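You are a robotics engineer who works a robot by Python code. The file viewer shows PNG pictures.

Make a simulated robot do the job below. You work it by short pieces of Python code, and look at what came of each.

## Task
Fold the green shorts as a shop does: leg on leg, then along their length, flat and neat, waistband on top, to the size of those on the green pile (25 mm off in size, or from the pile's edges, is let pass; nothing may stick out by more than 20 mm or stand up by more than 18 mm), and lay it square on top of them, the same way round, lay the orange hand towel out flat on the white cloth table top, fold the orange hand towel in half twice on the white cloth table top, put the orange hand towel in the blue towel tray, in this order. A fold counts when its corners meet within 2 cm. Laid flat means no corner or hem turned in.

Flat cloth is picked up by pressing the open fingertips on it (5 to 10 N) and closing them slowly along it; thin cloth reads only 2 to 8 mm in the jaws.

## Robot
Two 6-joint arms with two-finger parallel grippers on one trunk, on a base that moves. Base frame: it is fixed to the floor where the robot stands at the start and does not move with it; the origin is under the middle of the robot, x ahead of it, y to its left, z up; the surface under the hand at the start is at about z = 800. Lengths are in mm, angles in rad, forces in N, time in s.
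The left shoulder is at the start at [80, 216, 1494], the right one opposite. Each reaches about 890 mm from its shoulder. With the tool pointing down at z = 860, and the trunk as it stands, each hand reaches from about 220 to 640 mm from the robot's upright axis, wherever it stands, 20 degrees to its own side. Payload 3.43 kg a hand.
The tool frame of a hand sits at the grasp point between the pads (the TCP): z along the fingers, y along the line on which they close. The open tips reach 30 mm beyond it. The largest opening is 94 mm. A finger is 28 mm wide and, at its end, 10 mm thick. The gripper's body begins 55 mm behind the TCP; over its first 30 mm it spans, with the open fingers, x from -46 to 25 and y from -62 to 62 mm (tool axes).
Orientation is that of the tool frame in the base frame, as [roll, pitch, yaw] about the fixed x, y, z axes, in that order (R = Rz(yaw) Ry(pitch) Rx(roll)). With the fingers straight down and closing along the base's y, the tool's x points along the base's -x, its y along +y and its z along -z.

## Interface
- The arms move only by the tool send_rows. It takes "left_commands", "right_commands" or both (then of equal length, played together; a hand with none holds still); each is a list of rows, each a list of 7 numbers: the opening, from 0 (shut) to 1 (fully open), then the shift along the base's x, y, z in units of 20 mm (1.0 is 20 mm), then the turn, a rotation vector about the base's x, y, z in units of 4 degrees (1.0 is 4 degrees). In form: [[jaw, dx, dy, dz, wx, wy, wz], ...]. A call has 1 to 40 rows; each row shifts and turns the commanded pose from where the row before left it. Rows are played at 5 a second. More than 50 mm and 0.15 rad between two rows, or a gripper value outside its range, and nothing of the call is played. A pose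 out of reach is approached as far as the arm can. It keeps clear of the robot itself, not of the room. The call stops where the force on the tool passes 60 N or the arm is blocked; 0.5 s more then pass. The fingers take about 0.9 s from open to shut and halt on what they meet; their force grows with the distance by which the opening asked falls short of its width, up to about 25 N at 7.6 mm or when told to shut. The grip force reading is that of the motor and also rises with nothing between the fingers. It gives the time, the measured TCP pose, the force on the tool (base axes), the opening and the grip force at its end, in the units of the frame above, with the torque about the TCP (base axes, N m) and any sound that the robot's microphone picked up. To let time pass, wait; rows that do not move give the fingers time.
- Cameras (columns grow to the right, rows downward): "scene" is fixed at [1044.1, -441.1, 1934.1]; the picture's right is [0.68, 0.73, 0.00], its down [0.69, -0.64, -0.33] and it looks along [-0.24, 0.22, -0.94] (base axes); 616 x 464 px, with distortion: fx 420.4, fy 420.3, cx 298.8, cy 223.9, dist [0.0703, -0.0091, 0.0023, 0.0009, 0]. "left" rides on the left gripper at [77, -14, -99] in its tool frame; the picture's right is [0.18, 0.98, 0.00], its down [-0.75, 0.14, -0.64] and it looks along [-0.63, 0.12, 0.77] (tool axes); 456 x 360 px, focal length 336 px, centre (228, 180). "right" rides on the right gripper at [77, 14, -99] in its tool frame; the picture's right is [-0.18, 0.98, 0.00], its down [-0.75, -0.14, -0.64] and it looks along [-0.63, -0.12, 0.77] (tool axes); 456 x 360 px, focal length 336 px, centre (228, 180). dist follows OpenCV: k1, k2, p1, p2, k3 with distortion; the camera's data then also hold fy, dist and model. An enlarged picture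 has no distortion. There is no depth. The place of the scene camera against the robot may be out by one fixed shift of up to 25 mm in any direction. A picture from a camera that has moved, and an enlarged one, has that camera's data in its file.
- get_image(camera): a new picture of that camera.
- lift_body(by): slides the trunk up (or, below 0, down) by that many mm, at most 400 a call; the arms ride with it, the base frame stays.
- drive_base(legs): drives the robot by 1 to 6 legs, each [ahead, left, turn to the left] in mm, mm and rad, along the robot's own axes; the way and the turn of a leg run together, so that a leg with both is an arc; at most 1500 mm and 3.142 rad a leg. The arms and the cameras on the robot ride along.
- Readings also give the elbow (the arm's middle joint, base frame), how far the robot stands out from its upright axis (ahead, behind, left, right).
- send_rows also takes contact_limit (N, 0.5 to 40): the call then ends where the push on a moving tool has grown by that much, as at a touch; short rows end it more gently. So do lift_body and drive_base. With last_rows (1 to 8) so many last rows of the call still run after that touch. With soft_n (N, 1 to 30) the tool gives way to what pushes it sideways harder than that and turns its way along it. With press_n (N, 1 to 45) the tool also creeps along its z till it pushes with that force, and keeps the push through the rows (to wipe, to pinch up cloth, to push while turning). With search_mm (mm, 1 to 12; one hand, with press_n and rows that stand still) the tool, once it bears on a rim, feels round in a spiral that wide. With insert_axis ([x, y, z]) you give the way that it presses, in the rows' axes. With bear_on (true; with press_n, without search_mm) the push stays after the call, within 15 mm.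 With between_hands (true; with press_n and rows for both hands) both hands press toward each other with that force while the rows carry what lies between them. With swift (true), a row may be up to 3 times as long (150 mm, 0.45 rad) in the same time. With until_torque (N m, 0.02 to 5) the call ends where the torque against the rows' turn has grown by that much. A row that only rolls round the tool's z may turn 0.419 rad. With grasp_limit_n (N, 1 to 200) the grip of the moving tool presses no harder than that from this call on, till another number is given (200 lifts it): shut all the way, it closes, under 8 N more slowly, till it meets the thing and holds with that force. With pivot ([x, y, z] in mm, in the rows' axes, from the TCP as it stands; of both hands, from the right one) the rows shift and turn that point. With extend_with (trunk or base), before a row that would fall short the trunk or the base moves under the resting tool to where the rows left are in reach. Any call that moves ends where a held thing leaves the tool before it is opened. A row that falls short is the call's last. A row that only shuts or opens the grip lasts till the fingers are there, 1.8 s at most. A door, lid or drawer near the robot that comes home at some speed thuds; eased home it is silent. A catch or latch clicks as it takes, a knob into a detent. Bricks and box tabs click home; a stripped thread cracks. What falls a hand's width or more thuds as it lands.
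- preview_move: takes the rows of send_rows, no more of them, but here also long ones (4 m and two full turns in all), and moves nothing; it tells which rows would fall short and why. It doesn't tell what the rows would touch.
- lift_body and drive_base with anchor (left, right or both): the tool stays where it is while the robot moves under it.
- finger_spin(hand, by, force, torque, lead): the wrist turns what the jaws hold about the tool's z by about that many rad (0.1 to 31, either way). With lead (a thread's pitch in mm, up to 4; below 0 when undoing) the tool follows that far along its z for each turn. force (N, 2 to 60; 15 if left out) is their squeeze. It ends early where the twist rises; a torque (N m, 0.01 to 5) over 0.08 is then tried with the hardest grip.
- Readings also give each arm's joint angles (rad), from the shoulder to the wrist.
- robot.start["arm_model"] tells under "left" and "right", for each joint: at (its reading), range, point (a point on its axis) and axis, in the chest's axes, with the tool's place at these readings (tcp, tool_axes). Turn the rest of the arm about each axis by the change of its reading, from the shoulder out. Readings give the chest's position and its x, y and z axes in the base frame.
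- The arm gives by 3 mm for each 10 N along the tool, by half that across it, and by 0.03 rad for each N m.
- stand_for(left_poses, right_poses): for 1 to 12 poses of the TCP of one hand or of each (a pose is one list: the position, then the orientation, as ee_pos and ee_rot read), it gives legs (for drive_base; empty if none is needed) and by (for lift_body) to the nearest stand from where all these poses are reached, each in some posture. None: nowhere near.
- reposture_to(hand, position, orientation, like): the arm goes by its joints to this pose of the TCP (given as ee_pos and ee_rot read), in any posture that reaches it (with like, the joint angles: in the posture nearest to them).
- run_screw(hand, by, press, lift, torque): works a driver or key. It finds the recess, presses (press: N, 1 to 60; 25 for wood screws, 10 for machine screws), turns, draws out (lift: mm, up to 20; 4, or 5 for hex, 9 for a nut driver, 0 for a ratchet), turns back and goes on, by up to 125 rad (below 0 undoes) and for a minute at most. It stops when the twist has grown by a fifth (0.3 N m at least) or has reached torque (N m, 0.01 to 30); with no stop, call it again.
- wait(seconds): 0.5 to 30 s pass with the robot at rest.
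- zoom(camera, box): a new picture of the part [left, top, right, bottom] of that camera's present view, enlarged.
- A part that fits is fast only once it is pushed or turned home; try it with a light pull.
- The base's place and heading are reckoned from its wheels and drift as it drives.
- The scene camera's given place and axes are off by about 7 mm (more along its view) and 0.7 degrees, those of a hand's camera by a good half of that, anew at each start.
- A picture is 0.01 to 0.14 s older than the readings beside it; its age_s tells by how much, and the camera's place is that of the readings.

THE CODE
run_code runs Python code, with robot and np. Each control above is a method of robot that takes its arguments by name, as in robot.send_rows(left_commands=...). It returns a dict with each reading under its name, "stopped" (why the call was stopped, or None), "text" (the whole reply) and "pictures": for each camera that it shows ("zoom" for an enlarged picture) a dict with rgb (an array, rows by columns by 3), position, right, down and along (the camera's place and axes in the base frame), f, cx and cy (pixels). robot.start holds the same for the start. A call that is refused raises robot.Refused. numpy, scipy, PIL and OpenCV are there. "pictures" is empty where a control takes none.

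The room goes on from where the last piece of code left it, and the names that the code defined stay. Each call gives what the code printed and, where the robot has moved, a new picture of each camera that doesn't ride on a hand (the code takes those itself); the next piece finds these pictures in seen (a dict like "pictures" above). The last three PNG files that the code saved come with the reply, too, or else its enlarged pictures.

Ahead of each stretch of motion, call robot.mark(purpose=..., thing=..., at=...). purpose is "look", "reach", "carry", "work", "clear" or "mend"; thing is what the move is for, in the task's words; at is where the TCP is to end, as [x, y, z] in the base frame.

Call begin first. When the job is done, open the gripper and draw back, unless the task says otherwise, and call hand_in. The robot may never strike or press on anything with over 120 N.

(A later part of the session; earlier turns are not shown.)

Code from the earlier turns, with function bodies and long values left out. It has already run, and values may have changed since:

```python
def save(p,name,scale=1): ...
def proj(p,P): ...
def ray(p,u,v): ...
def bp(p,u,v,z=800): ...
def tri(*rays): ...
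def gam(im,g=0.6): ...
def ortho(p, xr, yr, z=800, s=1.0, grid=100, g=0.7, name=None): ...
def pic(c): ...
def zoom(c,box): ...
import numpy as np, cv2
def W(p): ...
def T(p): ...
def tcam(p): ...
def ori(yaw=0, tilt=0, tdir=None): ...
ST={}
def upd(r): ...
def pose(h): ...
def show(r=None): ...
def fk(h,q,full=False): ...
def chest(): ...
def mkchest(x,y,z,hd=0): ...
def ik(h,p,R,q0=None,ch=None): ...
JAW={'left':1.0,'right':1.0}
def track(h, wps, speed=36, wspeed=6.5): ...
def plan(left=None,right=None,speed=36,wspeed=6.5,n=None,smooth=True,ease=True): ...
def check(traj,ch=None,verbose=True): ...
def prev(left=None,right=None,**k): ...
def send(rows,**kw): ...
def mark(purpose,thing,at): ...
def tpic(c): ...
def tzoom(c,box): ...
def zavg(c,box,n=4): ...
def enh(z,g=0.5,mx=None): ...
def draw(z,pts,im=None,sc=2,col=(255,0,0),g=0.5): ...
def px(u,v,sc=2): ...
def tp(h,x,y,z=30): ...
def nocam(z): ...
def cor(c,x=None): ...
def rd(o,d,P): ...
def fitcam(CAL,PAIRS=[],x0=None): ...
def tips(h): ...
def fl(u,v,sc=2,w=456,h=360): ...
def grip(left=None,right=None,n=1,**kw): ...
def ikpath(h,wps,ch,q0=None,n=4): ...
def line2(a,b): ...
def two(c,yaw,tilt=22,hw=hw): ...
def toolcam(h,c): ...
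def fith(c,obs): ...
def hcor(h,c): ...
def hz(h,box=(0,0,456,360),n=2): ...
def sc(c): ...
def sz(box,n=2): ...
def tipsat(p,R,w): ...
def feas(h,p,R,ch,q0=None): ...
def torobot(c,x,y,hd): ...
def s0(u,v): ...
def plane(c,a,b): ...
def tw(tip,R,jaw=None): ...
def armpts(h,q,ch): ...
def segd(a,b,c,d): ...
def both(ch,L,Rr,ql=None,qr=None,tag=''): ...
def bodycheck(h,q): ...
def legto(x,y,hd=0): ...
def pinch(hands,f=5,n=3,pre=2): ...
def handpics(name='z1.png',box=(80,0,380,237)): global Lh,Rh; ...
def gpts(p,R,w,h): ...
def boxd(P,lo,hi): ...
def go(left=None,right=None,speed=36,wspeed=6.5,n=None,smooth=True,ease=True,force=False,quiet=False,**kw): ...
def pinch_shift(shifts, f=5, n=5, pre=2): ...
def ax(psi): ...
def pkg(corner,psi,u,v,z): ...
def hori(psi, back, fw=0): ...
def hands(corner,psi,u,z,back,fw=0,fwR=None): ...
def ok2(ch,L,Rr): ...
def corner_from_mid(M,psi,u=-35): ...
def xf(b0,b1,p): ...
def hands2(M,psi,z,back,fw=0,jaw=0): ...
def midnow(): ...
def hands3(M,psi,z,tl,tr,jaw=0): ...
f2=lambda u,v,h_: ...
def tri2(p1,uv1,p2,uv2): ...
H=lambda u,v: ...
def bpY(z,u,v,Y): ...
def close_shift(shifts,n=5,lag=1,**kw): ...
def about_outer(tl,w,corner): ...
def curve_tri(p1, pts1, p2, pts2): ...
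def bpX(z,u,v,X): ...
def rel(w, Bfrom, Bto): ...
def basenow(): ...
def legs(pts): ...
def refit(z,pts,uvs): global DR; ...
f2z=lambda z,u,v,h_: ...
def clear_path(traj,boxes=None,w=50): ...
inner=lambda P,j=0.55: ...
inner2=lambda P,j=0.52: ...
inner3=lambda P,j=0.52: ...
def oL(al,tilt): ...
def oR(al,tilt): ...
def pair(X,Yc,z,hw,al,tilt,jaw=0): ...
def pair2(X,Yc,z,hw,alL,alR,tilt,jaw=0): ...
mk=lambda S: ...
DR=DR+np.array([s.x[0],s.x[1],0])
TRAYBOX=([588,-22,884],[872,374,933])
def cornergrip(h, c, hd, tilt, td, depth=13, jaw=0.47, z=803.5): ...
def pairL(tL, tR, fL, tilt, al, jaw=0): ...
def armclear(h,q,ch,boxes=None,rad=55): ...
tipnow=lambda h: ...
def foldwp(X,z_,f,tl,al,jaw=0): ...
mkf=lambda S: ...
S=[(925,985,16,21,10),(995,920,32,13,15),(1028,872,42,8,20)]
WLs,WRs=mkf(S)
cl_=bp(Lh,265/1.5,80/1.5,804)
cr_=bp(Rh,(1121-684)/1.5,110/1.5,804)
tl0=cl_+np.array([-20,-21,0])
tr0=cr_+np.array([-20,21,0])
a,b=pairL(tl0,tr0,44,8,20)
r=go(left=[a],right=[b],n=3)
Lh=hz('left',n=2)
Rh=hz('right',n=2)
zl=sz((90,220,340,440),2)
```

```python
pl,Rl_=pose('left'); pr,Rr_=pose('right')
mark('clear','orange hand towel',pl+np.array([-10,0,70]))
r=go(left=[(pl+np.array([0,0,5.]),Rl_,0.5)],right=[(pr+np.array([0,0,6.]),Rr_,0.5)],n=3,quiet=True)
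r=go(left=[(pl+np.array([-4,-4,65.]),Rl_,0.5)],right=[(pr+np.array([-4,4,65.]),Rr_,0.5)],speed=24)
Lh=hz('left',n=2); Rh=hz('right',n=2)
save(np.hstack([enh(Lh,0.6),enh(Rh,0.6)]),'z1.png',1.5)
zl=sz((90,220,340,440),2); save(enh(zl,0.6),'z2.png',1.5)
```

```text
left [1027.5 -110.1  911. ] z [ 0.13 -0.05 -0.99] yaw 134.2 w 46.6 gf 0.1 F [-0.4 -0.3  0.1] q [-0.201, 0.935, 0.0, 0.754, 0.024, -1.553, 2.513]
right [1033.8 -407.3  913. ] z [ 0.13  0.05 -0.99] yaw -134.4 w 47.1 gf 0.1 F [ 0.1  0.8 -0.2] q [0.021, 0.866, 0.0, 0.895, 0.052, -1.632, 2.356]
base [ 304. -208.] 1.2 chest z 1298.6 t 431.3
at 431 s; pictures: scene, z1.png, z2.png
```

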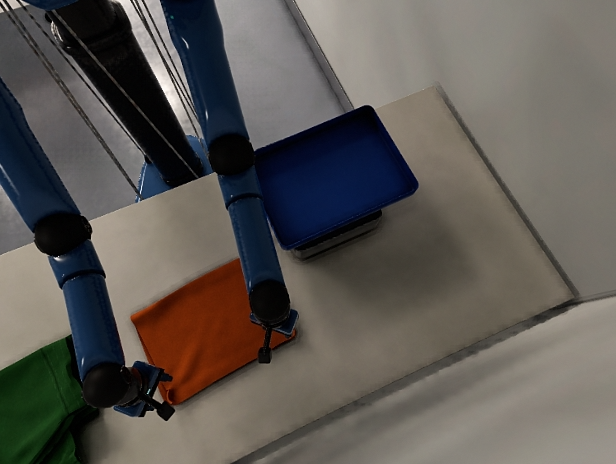

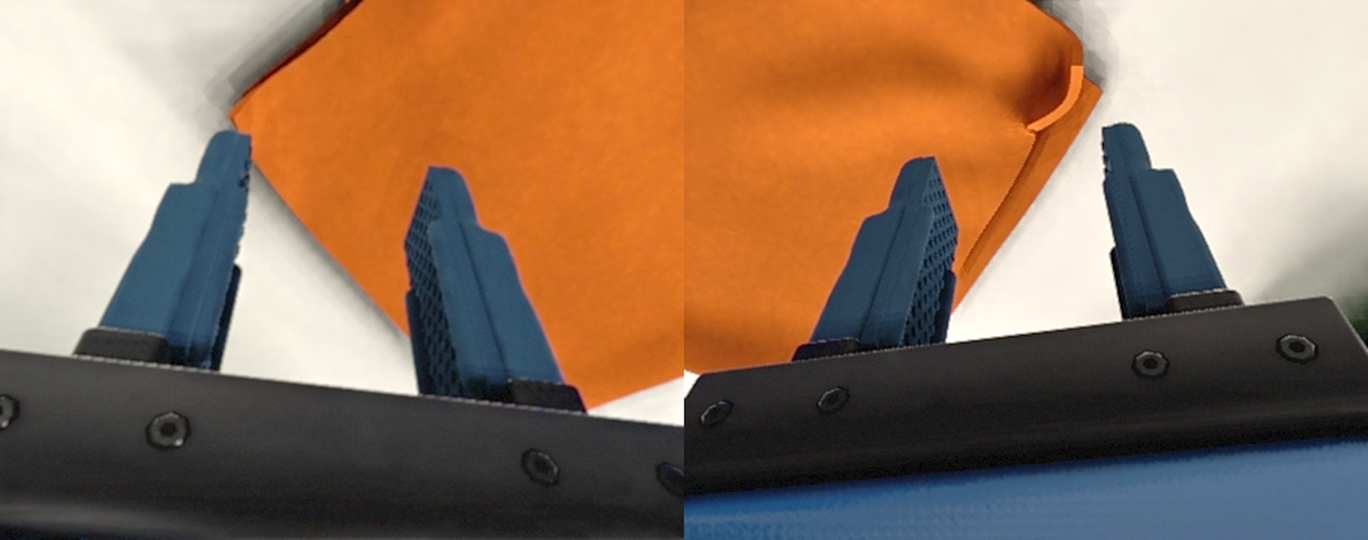

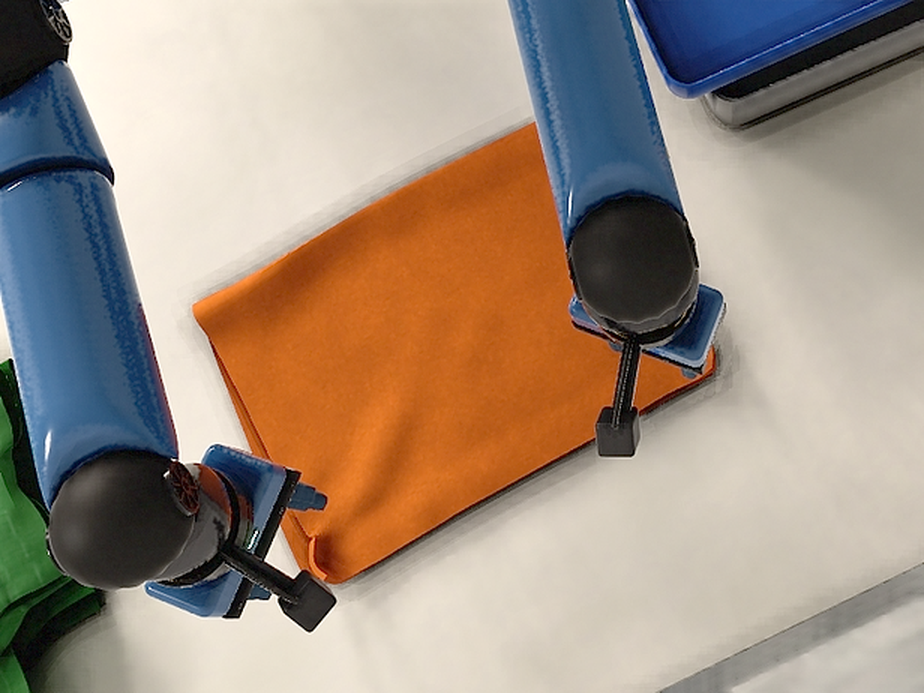

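```python
Rz_=hz('right',(180,0,320,130),3); save(enh(Rz_,0.6),'z1.png',2)
z2_=sz((150,372,190,412),3); save(enh(z2_,0.6),'z2.png',1.5)
print(Rh['position'])
```

```text
[1082.40739215 -366.62523323 1024.57875898]
at 431 s; pictures: z1.png, z2.png
```

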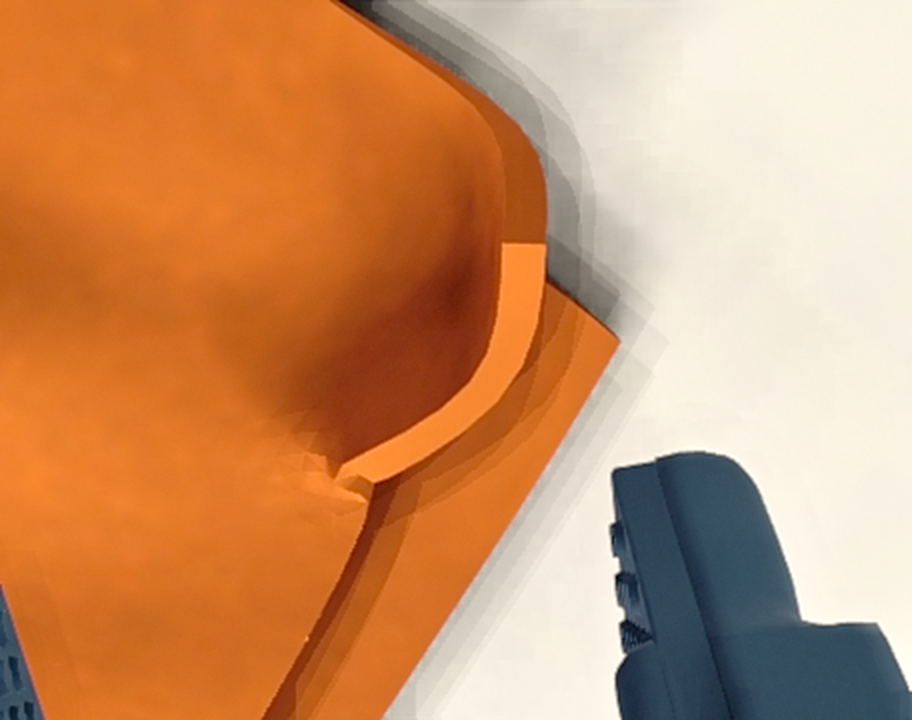

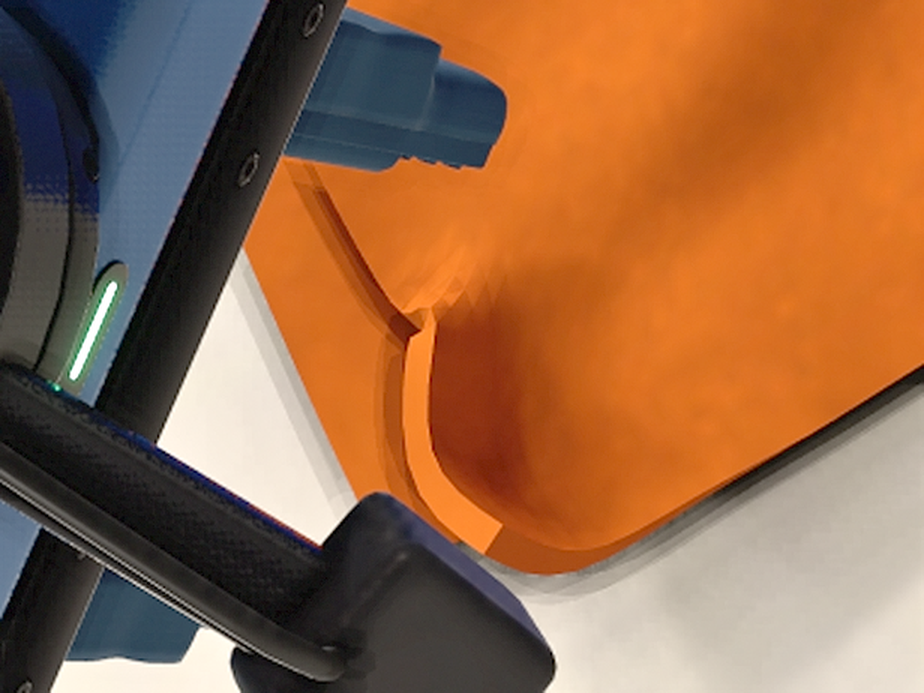

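```python
print([f2z(Rz_,523,243,h_) for h_ in (815,825,835)],'kink',f2z(Rz_,355,485,812),'lower',f2z(Rz_,620,341,804),'side',f2z(Rz_,265,715,809),f2z(Rz_,385,718,804))
RSm=ori(-136,12,-20)
WRs=[tw([1026,-394,850],RSm,0.0),tw([1028,-396,818],RSm,0),tw([1049,-416,816],RSm,0)]
prev(right=WRs,speed=14,smooth=False)
```

```text
[array([1067., -410.,  815.]), array([1068., -408.,  825.]), array([1068., -406.,  835.])] kink [1035. -411.  812.] lower [1064. -428.  804.] side [1004. -419.  809.] [1011. -434.  804.]
right n 9 maxerr 0.0 at 6 qend [-0.01  0.86  0.    0.69 -0.08 -1.35  2.42] maxdq 0.08
9 rows; every row is in reach
at 431 s; pictures: scene
```

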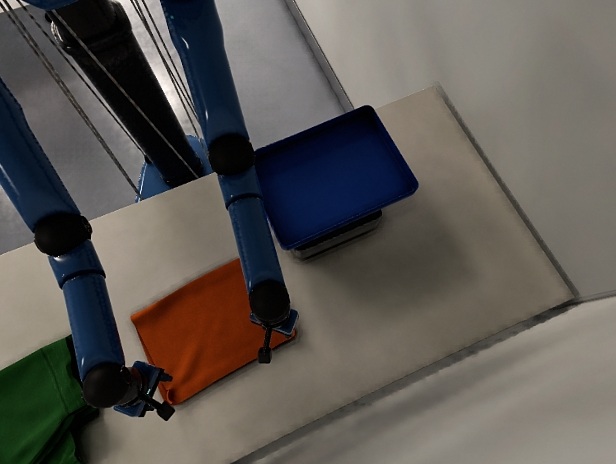

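```python
RSm=ori(-148,14,-25)
WRs=[tw([1040,-384,850],RSm,0.0),tw([1042,-386,817],RSm,0),tw([1054,-420,814.5],RSm,0)]
prev(right=WRs,speed=14,smooth=False)
mark('mend','orange hand towel (corner)',WRs[-1][0])
r=go(right=WRs,speed=14,smooth=False)
Rh=hz('right',n=2); save(enh(Rh,0.6),'z1.png',1.5)
r=go(right=[tw([1044,-412,880],ori(-136,11,-15),0.5)],speed=24)
Rz_=hz('right',(160,0,320,150),3); save(enh(Rz_,0.6),'z2.png',2)
```

```text
right n 10 maxerr 0.0 at 7 qend [-0.01  0.86  0.    0.68 -0.12 -1.32  2.64] maxdq 0.1
10 rows; every row is in reach
left [1027.5 -110.   910.7] z [ 0.13 -0.05 -0.99] yaw 134.2 w 46.6 gf 0.0 F [-0.2 -0.2  0.1] q [-0.201, 0.935, 0.0, 0.752, 0.024, -1.553, 2.513]
right [1048.5 -416.7  843.7] z [ 0.21 -0.1  -0.97] yaw -148.3 w 0.0 gf 19.3 F [ 0.  -1.  -0.3] q [-0.016, 0.866, 0.0, 0.668, -0.113, -1.323, 2.634]
base [ 304. -208.] 1.2 chest z 1298.6 t 433.7
left [1027.6 -110.1  910.8] z [ 0.13 -0.05 -0.99] yaw 134.2 w 46.6 gf 0.0 F [-0.4  0.1 -0.1] q [-0.201, 0.935, 0.0, 0.752, 0.024, -1.553, 2.513]
right [1038.1 -411.4  909.7] z [ 0.19 -0.05 -0.98] yaw -136.7 w 46.8 gf 0.0 F [0.5 0.4 0.5] q [-0.007, 0.827, 0.0, 0.949, -0.056, -1.587, 2.403]
base [ 304. -208.] 1.2 chest z 1298.6 t 435.0
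at 435 s; pictures: scene, z1.png, z2.png
```

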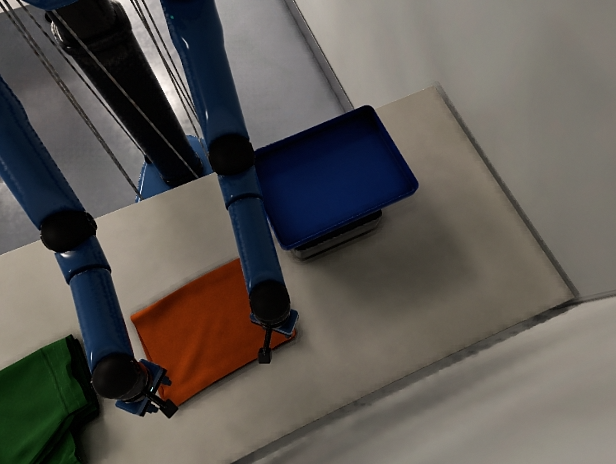

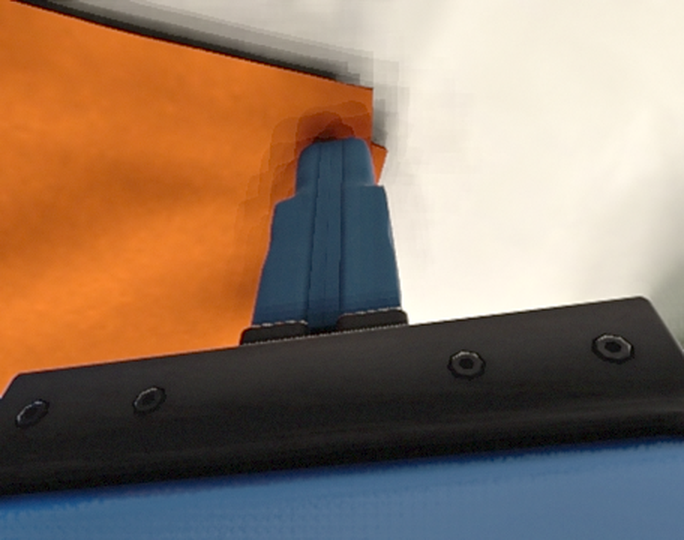

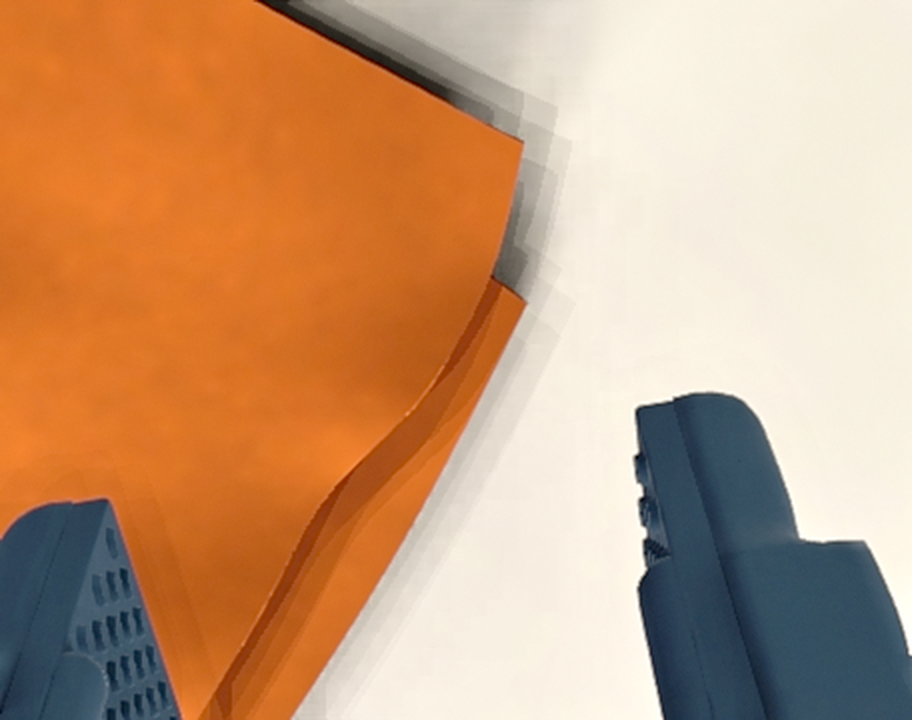

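```python
t_=bp(Rz_,523/2,143/2,805); b_=bp(Rz_,526/2,303/2,804); print(t_.round(1),b_.round(1),np.linalg.norm(t_-b_))
print('edge',[f2z(Rz_,u,v,807) for u,v in ((260,2),(400,70))],'side top',[f2z(Rz_,u,v,810) for u,v in ((410,410),(335,490),(200,715))],'side low',f2z(Rz_,292,718,804))
Lz=hz('left',(120,0,280,150),3); save(enh(Lz,0.6),'z1.png',2)
zl=sz((110,240,320,430),3); save(enh(zl,0.6),'z2.png',2)
```

```text
[1079.4 -420.7  805. ] [1063.6 -432.6  804. ] 19.830218451950145
edge [array([1076., -385.,  807.]), array([1078., -403.,  807.])] side top [array([1045., -425.,  810.]), array([1031., -422.,  810.]), array([ 992., -423.,  810.])] side low [ 996. -437.  804.]
at 435 s; pictures: z1.png, z2.png
```

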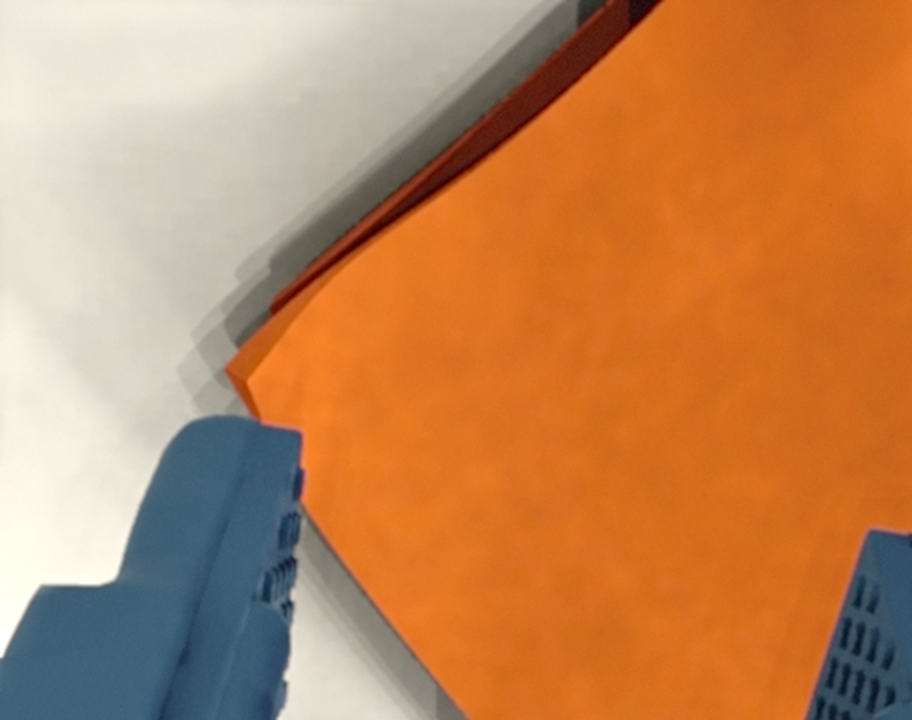

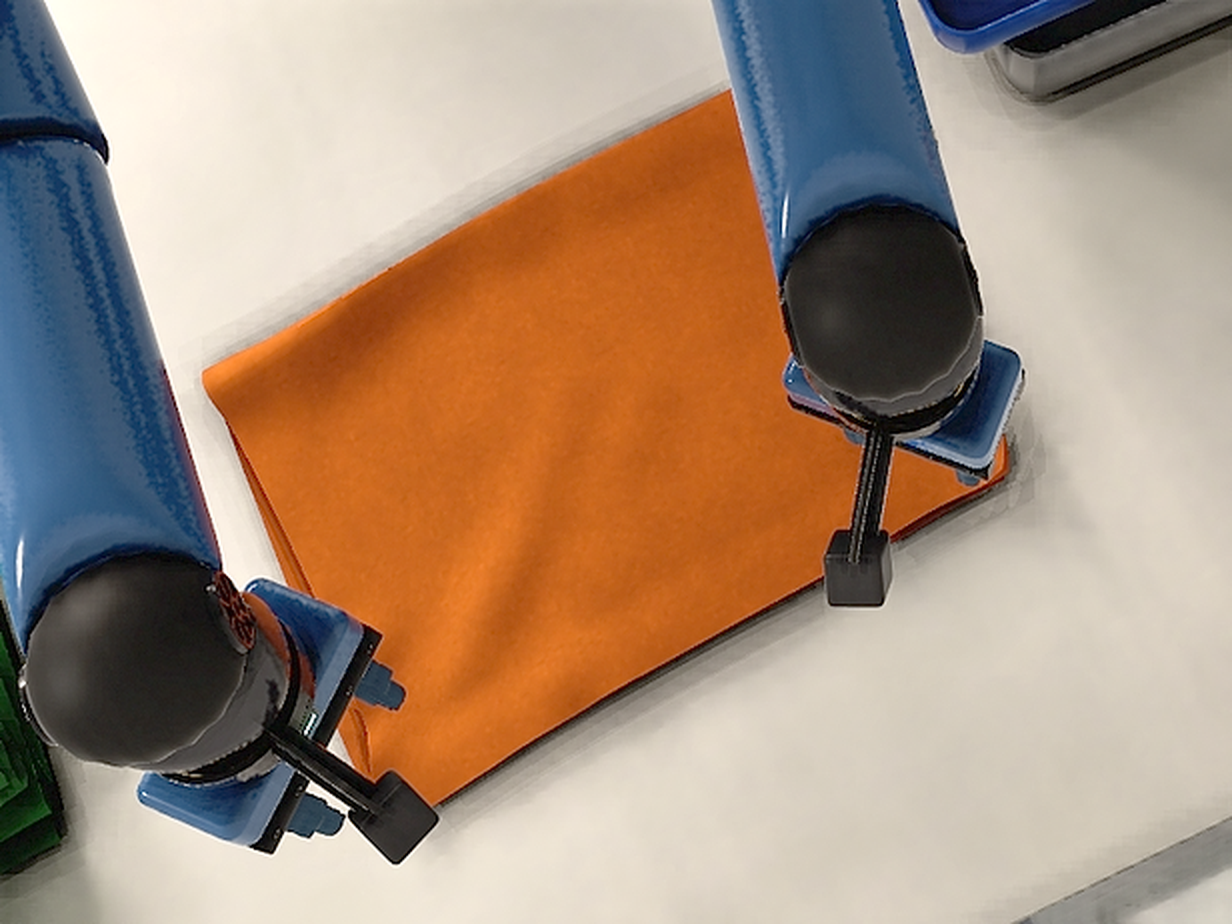

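```python
RSm=ori(-136,7,-10)
w=tw([1046,-400,814],RSm,0.0)
mark('mend','orange hand towel (corner)',w[0]+np.array([-13,-13,-3]))
r=go(right=[tw([1046,-401,840],RSm,0.0),w],speed=18,quiet=True)
d=(W(np.array([-13,-13,0.]))-W(np.zeros(3)))/20/4
r=send({'right_commands':[[0,0,0,0,0,0,0]]*3+[[0,float(d[0]),float(d[1]),0,0,0,0]]*4},press_n=2); show(r)
Rz_=hz('right',(160,0,340,170),3); save(enh(Rz_,0.6),'z2.png',2)
Lz=hz('left',(120,0,280,150),3); save(enh(Lz,0.6),'z1.png',1.2)
```

```text
left [1027.3 -109.9  910.9] z [ 0.13 -0.05 -0.99] yaw 134.2 w 46.6 gf 0.0 F [-0.5  0.5 -0.2] q [-0.201, 0.935, 0.0, 0.752, 0.024, -1.553, 2.513]
right [1030.  -412.2  839.9] z [ 0.12 -0.02 -0.99] yaw -136.6 w 0.0 gf 17.3 F [0.3 0.9 1.6] q [0.005, 0.862, 0.0, 0.672, -0.023, -1.412, 2.402]
base [ 304. -208.] 1.2 chest z 1298.7 t 438.4
at 438 s; pictures: scene, z2.png, z1.png
```

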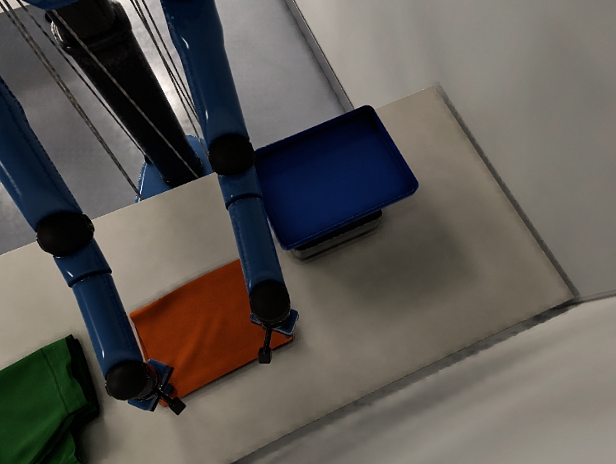

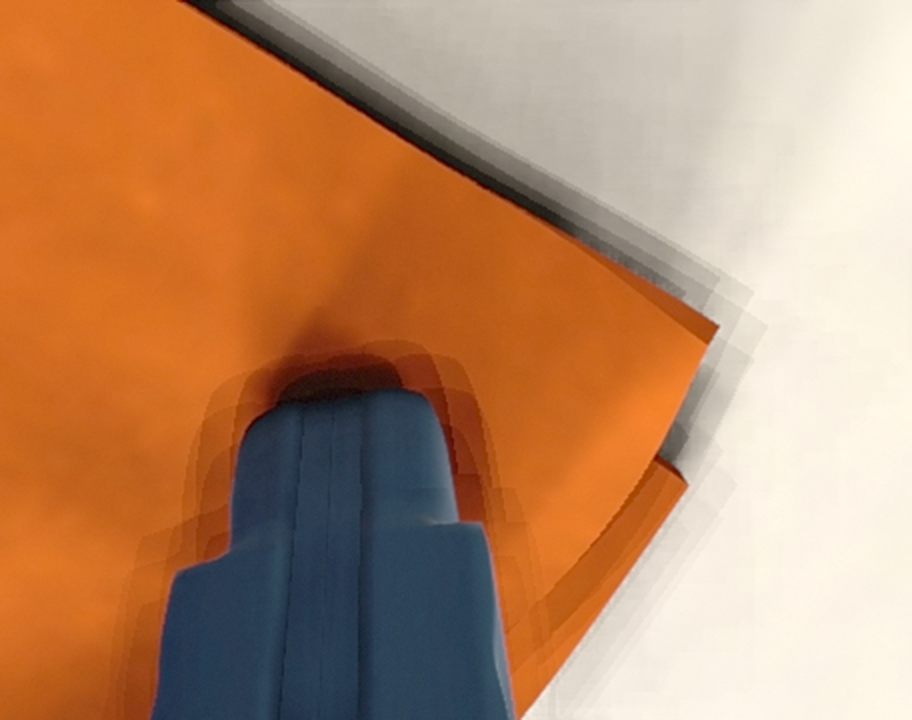

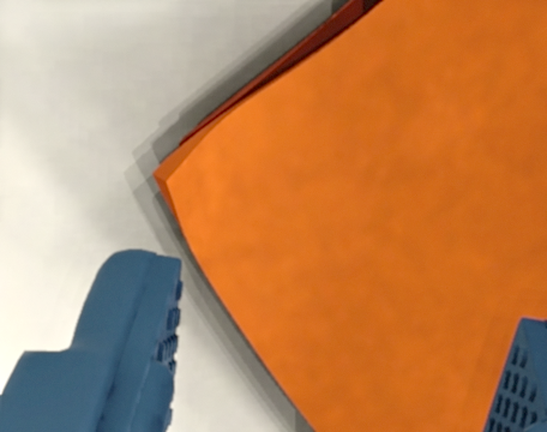

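```python
t_=bp(Rz_,706/2,344/2,810); b_=bp(Rz_,687/2,484/2,804); print(t_.round(1),b_.round(1),np.linalg.norm((t_-b_)[:2]))
print('left',bp(Lz,167/1.2,181/1.2,812).round(1),bp(Lz,181/1.2,143/1.2,804).round(1))
zl=sz((110,240,320,430),3); 
ortho(dict(zl,rgb=enh(zl,0.6)),(770,1120),(-480,-40),806,2.0,grid=50,g=1,name='o.png')
```

```text
[1065.  -432.8  810. ] [1051.1 -444.2  804. ] 18.037186852609633
left [1059.9  -90.7  812. ] [1063.4  -95.5  804. ]
at 438 s; pictures: o.png
```

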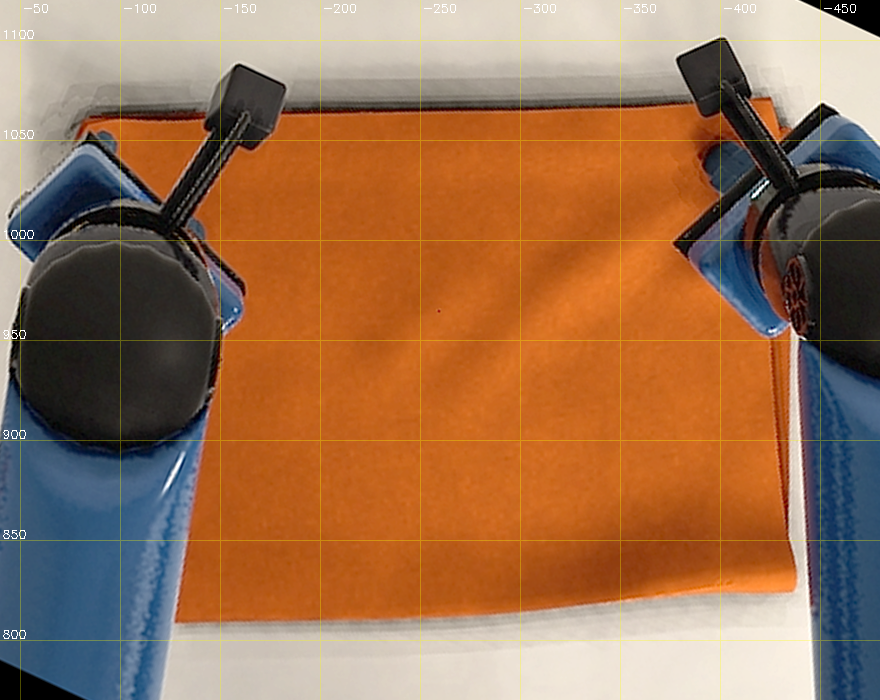

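```python
RY=ori(0,0)
for cz in (1300,1330):
  for b,Y,z_,R_ in (((305,-285,-35),-432,806,ori(0,8,90)),((305,-285,-35),-385,925,ori(0,8,-15)),((305,-30,-35),-150,925,ori(0,8,-15)),((305,-30,-35),-112,825,ori(0,3,0))):
    ch=mkchest(b[0],b[1],cz,b[2])
    a=tw([1040,Y,z_],R_); c=tw([845,Y,z_],R_)
    ql,qr=both(ch,a[:2],c[:2],[0.1,0.8,0,0.8,0,-1.6,0.5],[-0.7,0.7,0,0.9,0,-1.6,0],tag=f'{cz} {b} {Y}')
    print('    arm-tray',armclear('left',ql,ch),armclear('right',qr,ch),'hand',round(boxd(gpts(c[0],c[1],45,'right'),*TRAYBOX)))
```

```text
1300 (305, -285, -35) -432 L 0 [ 0.09  0.98  0.42 -0.12 -1.47  0.53] R 0 [-0.68  0.78  0.81  0.14 -1.58  0.07] gap 108 elbow z 1129 1069
    arm-tray 292 400 hand 360
1300 (305, -285, -35) -385 L 0 [ 0.2   0.7   1.35 -0.02 -1.91  0.4 ] R 0 [-0.84  0.76  1.23 -0.07 -1.86  0.2 ] gap 77 elbow z 1046 1063
    arm-tray 206 365 hand 306
1300 (305, -30, -35) -150 L 0 [ 0.17  0.72  1.3  -0.03 -1.89  0.43] R 0 [-0.8   0.75  1.25 -0.06 -1.87  0.17] gap 82 elbow z 1052 1059
    arm-tray 64 167 hand 88
1300 (305, -30, -35) -112 L 0 [ 0.23  0.68  1.07 -0.02 -1.7   0.38] R 0 [-0.85  0.79  0.86 -0.01 -1.6   0.23] gap 73 elbow z 1041 1071
    arm-tray 53 100 hand 28
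1330 (305, -285, -35) -432 L 6 [ 0.09  1.03  0.22 -0.12 -1.3   0.55] R 0 [-0.68  0.81  0.67  0.14 -1.46  0.06] gap 119 elbow z 1176 1107
    arm-tray 324 400 hand 360
1330 (305, -285, -35) -385 L 0 [ 0.2   0.67  1.3  -0.02 -1.83  0.4 ] R 0 [-0.84  0.73  1.18 -0.07 -1.79  0.21] gap 77 elbow z 1069 1086
    arm-tray 214 365 hand 306
1330 (305, -30, -35) -150 L 0 [ 0.17  0.69  1.26 -0.03 -1.81  0.43] R 0 [-0.8   0.72  1.2  -0.06 -1.8   0.18] gap 82 elbow z 1075 1082
    arm-tray 87 180 hand 88
1330 (305, -30, -35) -112 L 0 [ 0.23  0.67  0.98 -0.02 -1.61  0.38] R 0 [-0.85  0.8   0.74 -0.01 -1.49  0.24] gap 73 elbow z 1070 1105
    arm-tray 79 100 hand 28
at 438 s; pictures: none, as the robot has not moved
```

```python
hN=tw([850,-436,872],ori(0,5,40),0.47); mL=tw([985,-205,890],ori(25,10,-20),0.47)
WRs=[tw([1025,-414,860],ori(-125,8,-5),0.15),hN]
prev(left=[mL],right=WRs,wspeed=7.5)
mark('reach','orange hand towel (right edge)',hN[0])
r=go(left=[mL],right=WRs,wspeed=7.5,quiet=True)
r=upd(robot.drive_base(legs=[legto(307,-305,-33)],anchor='both')); show(r)
hF=tw([1035,-428,850],ori(0,4,90),0.45)
r=go(left=[hF],speed=30)
Lh=hz('left',n=3); Rh=hz('right',n=2)
save(enh(Lh,0.6),'z1.png',2); save(enh(Rh,0.6),'z2.png',1.5)
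```

```text
left n 20 maxerr 0.0 at 20 qend [-0.37  0.81  0.    1.02  0.   -1.65  0.78] maxdq 0.09
right n 20 maxerr 10.7 at 20 qend [ 0.09  0.32  0.    1.79  0.07 -2.01 -0.03] maxdq 0.15
20 rows; right hand would fall short: row 18, 19 (row 18: joint 5 at its end (1 is at the shoulder); short by 9.0 mm and 0.105 rad; the last pose is in reach with the trunk moved by 50.0 mm; with extend_with the robot looks for a place from which the rows are in reach)
left n 20 maxerr 0.0 at 20 qend [-0.37  0.81  0.    1.02  0.   -1.65  0.78] maxdq 0.09
right n 20 maxerr 10.7 at 20 qend [ 0.09  0.32  0.    1.79  0.07 -2.01 -0.03] maxdq 0.15
Traceback (most recent call last):
  File "code211", line 5, in <module>
    r=go(left=[mL],right=WRs,wspeed=7.5,quiet=True)
  File "code73", line 7, in go
    check(traj); raise RuntimeError('nothing moved: '+t[:700])
                 ^^^^^^^^^^^^^^^^^^^^^^^^^^^^^^^^^^^^^^^^^^^^^
RuntimeError: nothing moved: right hand would fall short: row 18, 19 (row 18: joint 5 at its end (1 is at the shoulder); short by 9.0 mm and 0.105 rad; the last pose is in reach with the trunk moved by 50.0 mm; with extend_with the robot looks for a place from which the rows are in reach)
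at 438 s; pictures: scene
```

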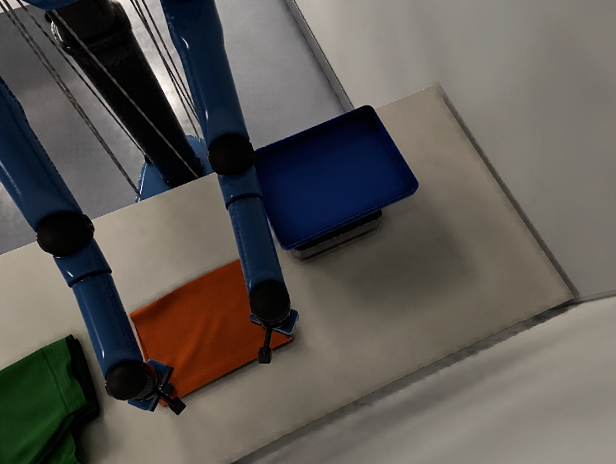

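```python
hN=tw([848,-436,868],ori(0,14,15),0.47)
WRs=[tw([1025,-414,860],ori(-125,8,-5),0.15),hN]
mark('reach','orange hand towel (right edge)',hN[0])
r=go(left=[mL],right=WRs,wspeed=7.5,quiet=True)
r=upd(robot.drive_base(legs=[legto(307,-305,-33)],anchor='both')); show(r)
hF=tw([1035,-428,850],ori(0,4,90),0.45)
r=go(left=[hF],speed=30)
Lh=hz('left',n=3); Rh=hz('right',n=2)
save(enh(Lh,0.6),'z1.png',2); save(enh(Rh,0.6),'z2.png',1.5)
```

```text
left [ 980.4 -204.7  921. ] z [ 0.17 -0.06 -0.98] yaw 24.4 w 45.1 gf 0.0 F [ 0.4 -0.7  0.7] q [0.524, 0.393, 0.0, 1.768, 0.061, -1.991, 0.511]
right [ 836.7 -441.1  897.3] z [ 0.24  0.05 -0.97] yaw 0.2 w 44.0 gf 0.1 F [-0.7  0.8  0.1] q [-0.719, 0.579, 0.0, 1.36, 0.019, -1.693, 0.154]
base [ 307. -305.] -32.4 chest z 1298.6 t 448.6
left [1034.2 -428.8  880. ] z [ 0.    0.07 -1.  ] yaw -0.0 w 43.1 gf 0.0 F [-0.7  0.9 -0.2] q [0.106, 0.82, 0.0, 0.888, -0.063, -1.74, 0.456]
right [ 836.6 -441.5  897.3] z [ 0.24  0.05 -0.97] yaw 0.2 w 44.0 gf 0.1 F [-1.1 -0.6 -0.1] q [-0.719, 0.578, 0.0, 1.36, 0.019, -1.693, 0.154]
base [ 307. -305.] -32.4 chest z 1298.6 t 451.1
at 451 s; pictures: scene, z1.png, z2.png
```

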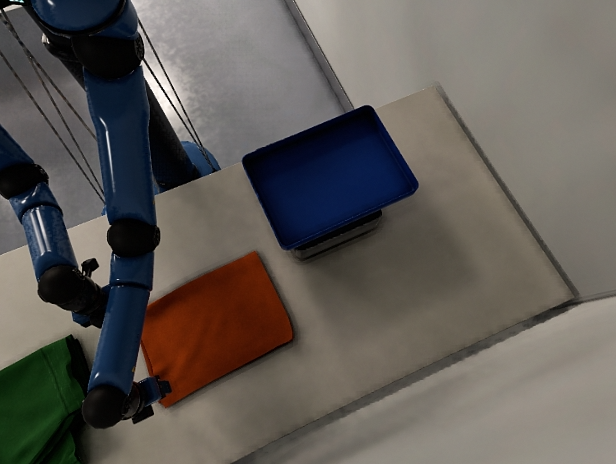

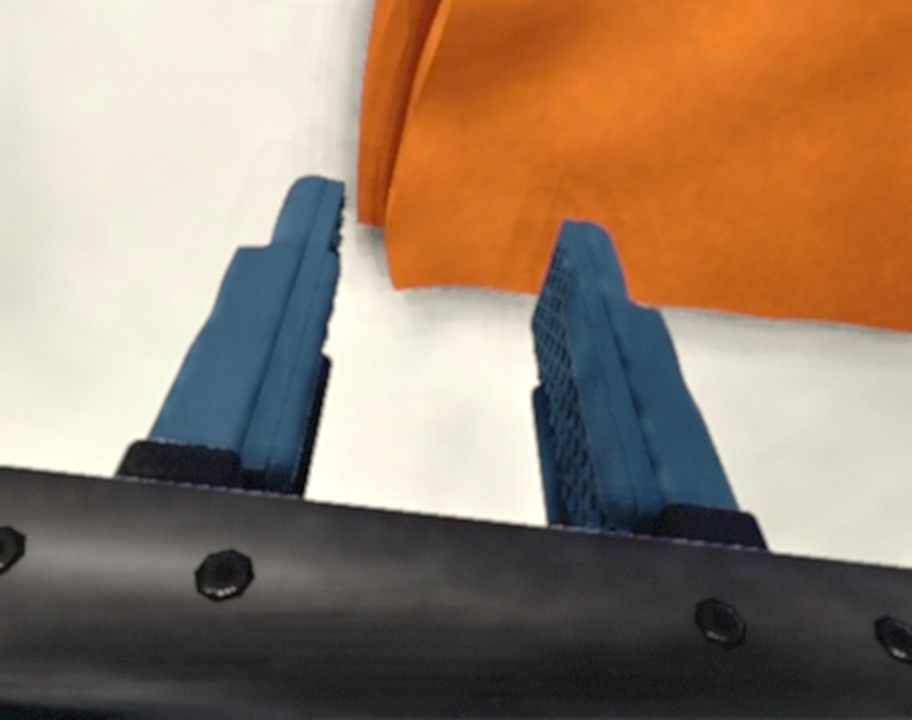

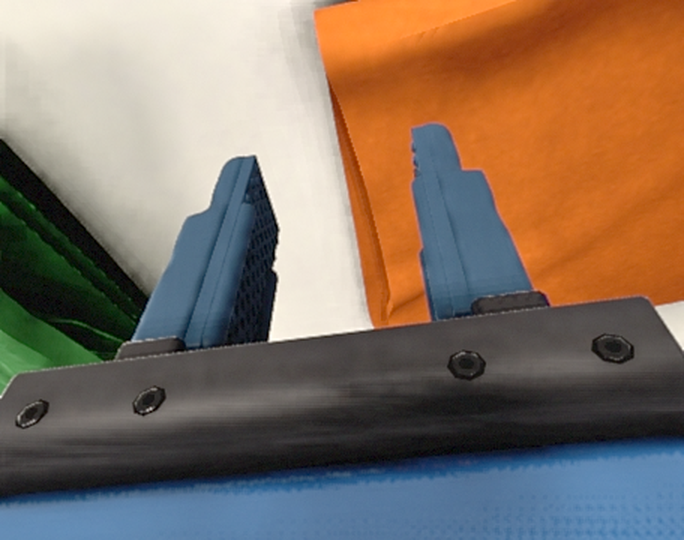

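```python
print('top corner',[bp(Lh,396/2,289/2,h_).round(1) for h_ in (805,809)],'low corner',bp(Lh,358/2,222/2,804).round(1))
for h_ in (809,815): print('top edge',[f2z(Lh,u,v,h_) for u,v in ((387,225),(398,170),(415,90),(450,3))])
print('low edge',[f2z(Lh,u,v,804) for u,v in ((358,150),(362,70),(376,3))])
print('far edge',[f2z(Lh,u,v,807) for u,v in ((530,293),(700,312),(905,328))])
print('near',[bp(Rh,u/1.5,v/1.5,h_).round() for (u,v),h_ in (((314,12),812),((330,90),804),((347,200),804),((370,200),809),((375,325),804))])
zl=sz((125,235,310,420),3); 
ortho(dict(zl,rgb=enh(zl,0.6)),(770,1120),(-480,-40),806,2.0,grid=50,g=1,name='o.png')
```

```text
top corner [array([1072.7, -429.2,  805. ]), array([1070. , -429.6,  809. ])] low corner [1052.8 -442.2  804. ]
top edge [array([1050., -435.,  809.]), array([1034., -434.,  809.]), array([1014., -432.,  809.]), array([ 994., -427.,  809.])]
top edge [array([1046., -435.,  815.]), array([1031., -434.,  815.]), array([1012., -433.,  815.]), array([ 993., -428.,  815.])]
low edge [array([1032., -444.,  804.]), array([1013., -445.,  804.]), array([ 998., -443.,  804.])]
far edge [array([1067., -390.,  807.]), array([1067., -335.,  807.]), array([1064., -263.,  807.])]
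near [array([ 821., -440.,  812.]), array([ 856., -441.,  804.]), array([ 917., -444.,  804.]), array([ 915., -433.,  809.]), array([1040., -446.,  804.])]
at 451 s; pictures: o.png
```

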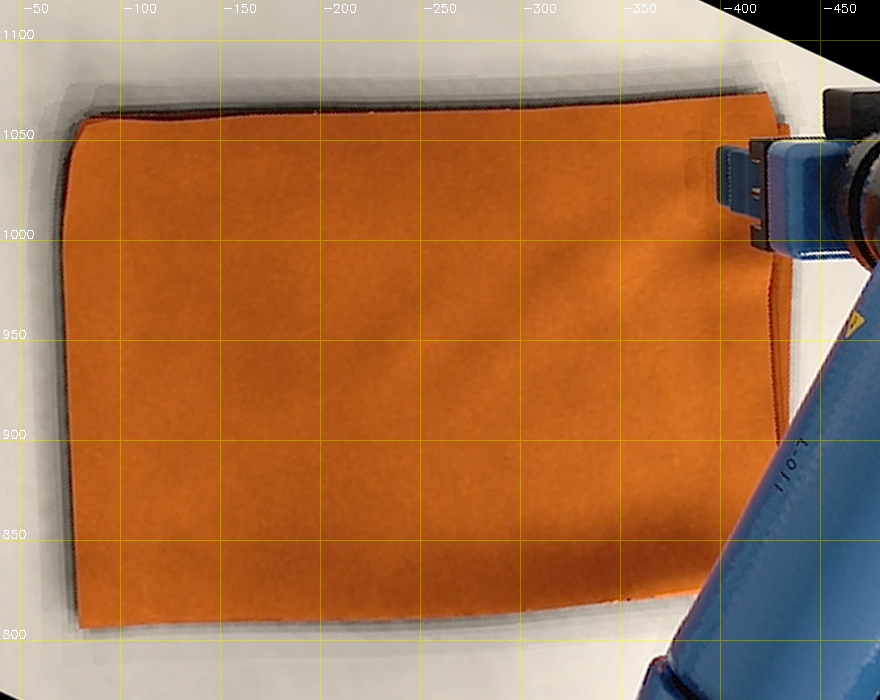

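```python
import inspect
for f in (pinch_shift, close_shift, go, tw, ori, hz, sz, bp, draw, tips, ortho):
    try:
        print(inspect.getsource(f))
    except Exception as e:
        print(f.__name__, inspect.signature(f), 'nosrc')
print(pose('left')[0], tipnow('left'), pose('right')[0], tipnow('right'), JAW, DR)
zl=hz('left',[0,0,456,360],2) if False else None
```

```text
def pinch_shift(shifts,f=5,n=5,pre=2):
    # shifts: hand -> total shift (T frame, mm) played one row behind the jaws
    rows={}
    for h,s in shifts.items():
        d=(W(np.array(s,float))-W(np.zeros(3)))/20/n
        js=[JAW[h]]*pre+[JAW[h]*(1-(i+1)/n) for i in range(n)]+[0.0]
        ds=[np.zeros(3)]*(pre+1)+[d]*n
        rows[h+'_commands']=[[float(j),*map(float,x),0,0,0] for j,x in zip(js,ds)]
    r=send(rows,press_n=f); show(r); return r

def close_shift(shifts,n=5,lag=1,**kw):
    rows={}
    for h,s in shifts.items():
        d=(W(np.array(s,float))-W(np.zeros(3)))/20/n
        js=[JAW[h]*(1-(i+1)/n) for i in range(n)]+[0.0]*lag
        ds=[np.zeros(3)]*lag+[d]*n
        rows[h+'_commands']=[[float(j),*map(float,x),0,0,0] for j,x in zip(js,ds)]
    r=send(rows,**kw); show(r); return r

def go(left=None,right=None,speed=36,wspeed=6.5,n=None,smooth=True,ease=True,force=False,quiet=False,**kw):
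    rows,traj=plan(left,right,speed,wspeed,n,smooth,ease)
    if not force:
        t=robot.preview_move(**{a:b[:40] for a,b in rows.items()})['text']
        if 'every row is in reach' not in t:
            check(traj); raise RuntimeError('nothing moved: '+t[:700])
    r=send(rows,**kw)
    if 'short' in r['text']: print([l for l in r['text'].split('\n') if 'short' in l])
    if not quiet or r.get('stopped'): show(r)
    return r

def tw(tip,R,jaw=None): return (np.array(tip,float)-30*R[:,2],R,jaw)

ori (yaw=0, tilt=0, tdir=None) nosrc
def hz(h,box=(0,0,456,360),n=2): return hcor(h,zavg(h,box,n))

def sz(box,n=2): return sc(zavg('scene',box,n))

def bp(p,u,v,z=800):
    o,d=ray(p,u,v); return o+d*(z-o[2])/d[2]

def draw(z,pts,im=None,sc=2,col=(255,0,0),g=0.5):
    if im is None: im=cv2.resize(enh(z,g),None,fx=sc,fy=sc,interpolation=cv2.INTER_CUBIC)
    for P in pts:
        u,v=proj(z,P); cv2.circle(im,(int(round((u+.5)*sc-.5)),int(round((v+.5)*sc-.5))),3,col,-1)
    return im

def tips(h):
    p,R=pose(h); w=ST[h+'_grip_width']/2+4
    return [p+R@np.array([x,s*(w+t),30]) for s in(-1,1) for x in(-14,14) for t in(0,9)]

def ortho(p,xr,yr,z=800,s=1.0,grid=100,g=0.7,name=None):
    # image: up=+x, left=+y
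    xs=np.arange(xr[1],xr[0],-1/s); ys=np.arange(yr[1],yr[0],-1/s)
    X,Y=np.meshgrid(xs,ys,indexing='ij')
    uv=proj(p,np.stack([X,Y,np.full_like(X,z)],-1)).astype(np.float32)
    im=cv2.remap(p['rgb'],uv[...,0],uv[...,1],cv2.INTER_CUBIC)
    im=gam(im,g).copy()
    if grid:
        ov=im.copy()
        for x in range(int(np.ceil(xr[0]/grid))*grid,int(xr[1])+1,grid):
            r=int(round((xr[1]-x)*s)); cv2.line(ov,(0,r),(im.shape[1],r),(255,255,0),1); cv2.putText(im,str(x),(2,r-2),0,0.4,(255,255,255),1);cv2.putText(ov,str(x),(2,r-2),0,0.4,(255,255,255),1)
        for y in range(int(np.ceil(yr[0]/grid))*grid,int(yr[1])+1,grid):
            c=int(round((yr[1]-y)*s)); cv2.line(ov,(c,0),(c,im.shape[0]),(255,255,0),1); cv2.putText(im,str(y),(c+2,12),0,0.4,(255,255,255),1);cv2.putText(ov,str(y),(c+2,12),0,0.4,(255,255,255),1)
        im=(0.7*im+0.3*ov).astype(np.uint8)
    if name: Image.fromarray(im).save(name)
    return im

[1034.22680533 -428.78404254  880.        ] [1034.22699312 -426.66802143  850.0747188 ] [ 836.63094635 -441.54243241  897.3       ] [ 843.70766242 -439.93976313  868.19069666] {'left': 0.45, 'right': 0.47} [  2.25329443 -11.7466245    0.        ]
at 451 s; pictures: none, as the robot has not moved
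```

```python
zl=hz('left'); zr=hz('right')
save(enh(zl),'a.png',1.5); save(enh(zr),'b.png',1.5)
zs=sz([150,100,450,326])
save(enh(zs),'c.png',1.5)
print(zl['rgb'].shape, zs['rgb'].shape)
```

```text
(360, 456, 3) (462, 616, 3)
at 451 s; pictures: a.png, b.png, c.png
```

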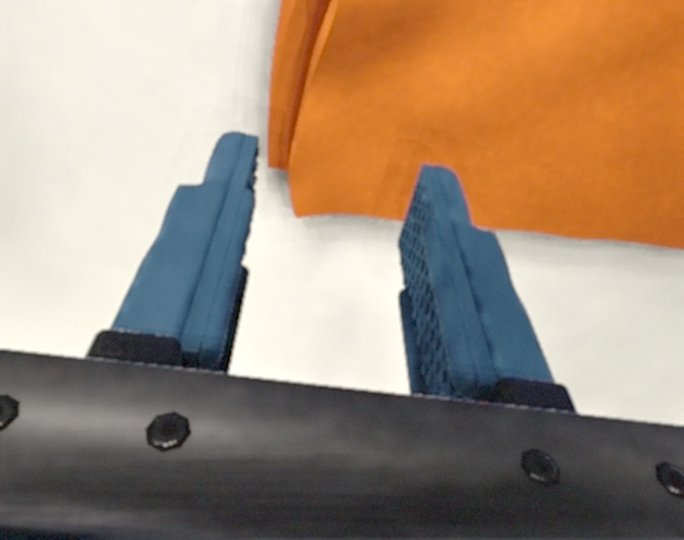

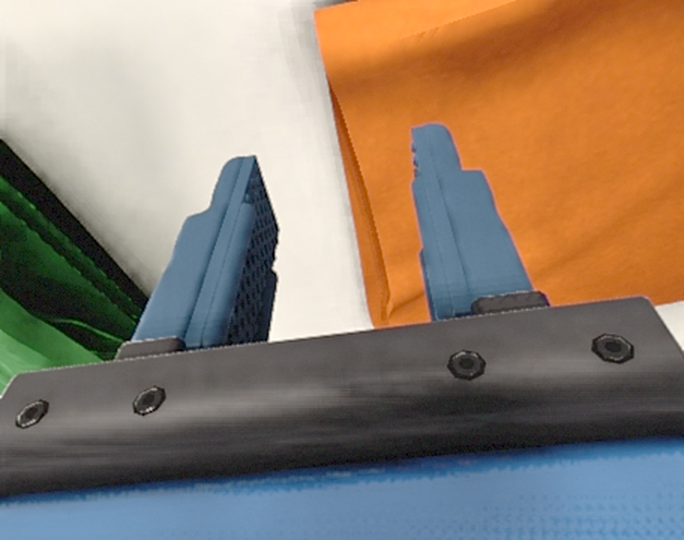

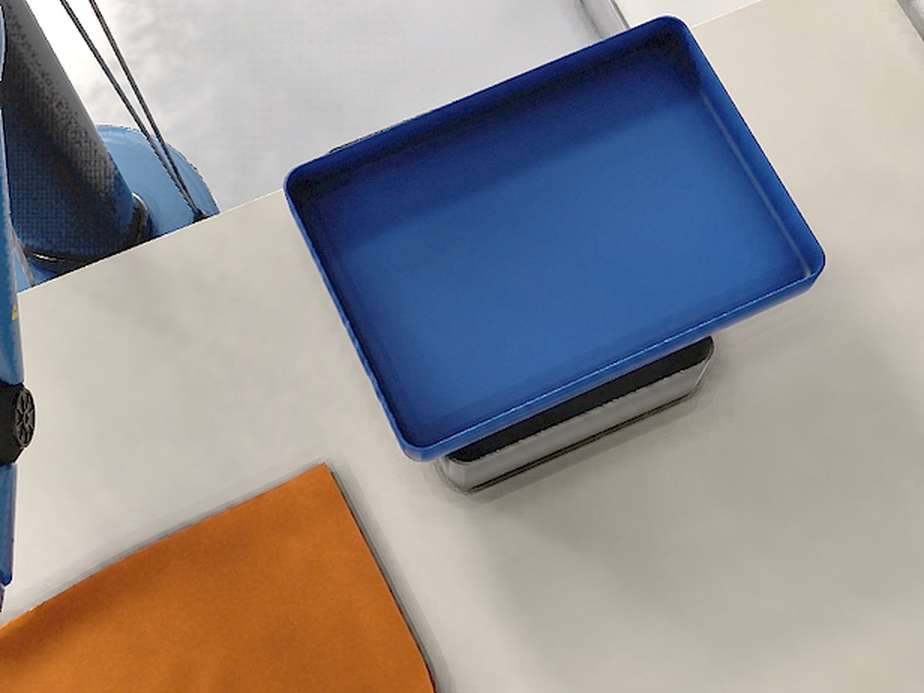

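```python
z1=hz('left',(130,0,330,158),3)
save(enh(z1),'a.png',2)
ortho(dict(zl,rgb=enh(zl)),(960,1100),(-480,-340),806,5,grid=20,g=1,name='b.png')
ortho(dict(zr,rgb=enh(zr)),(780,1100),(-500,-250),806,2.5,grid=50,g=1,name='c.png')
print(zl['position'], zr['position'])
```

```text
[ 960.30001485 -443.86022124  969.80164987] [ 740.18589617 -432.65807579  979.16408625]
at 451 s; pictures: a.png, b.png, c.png
```

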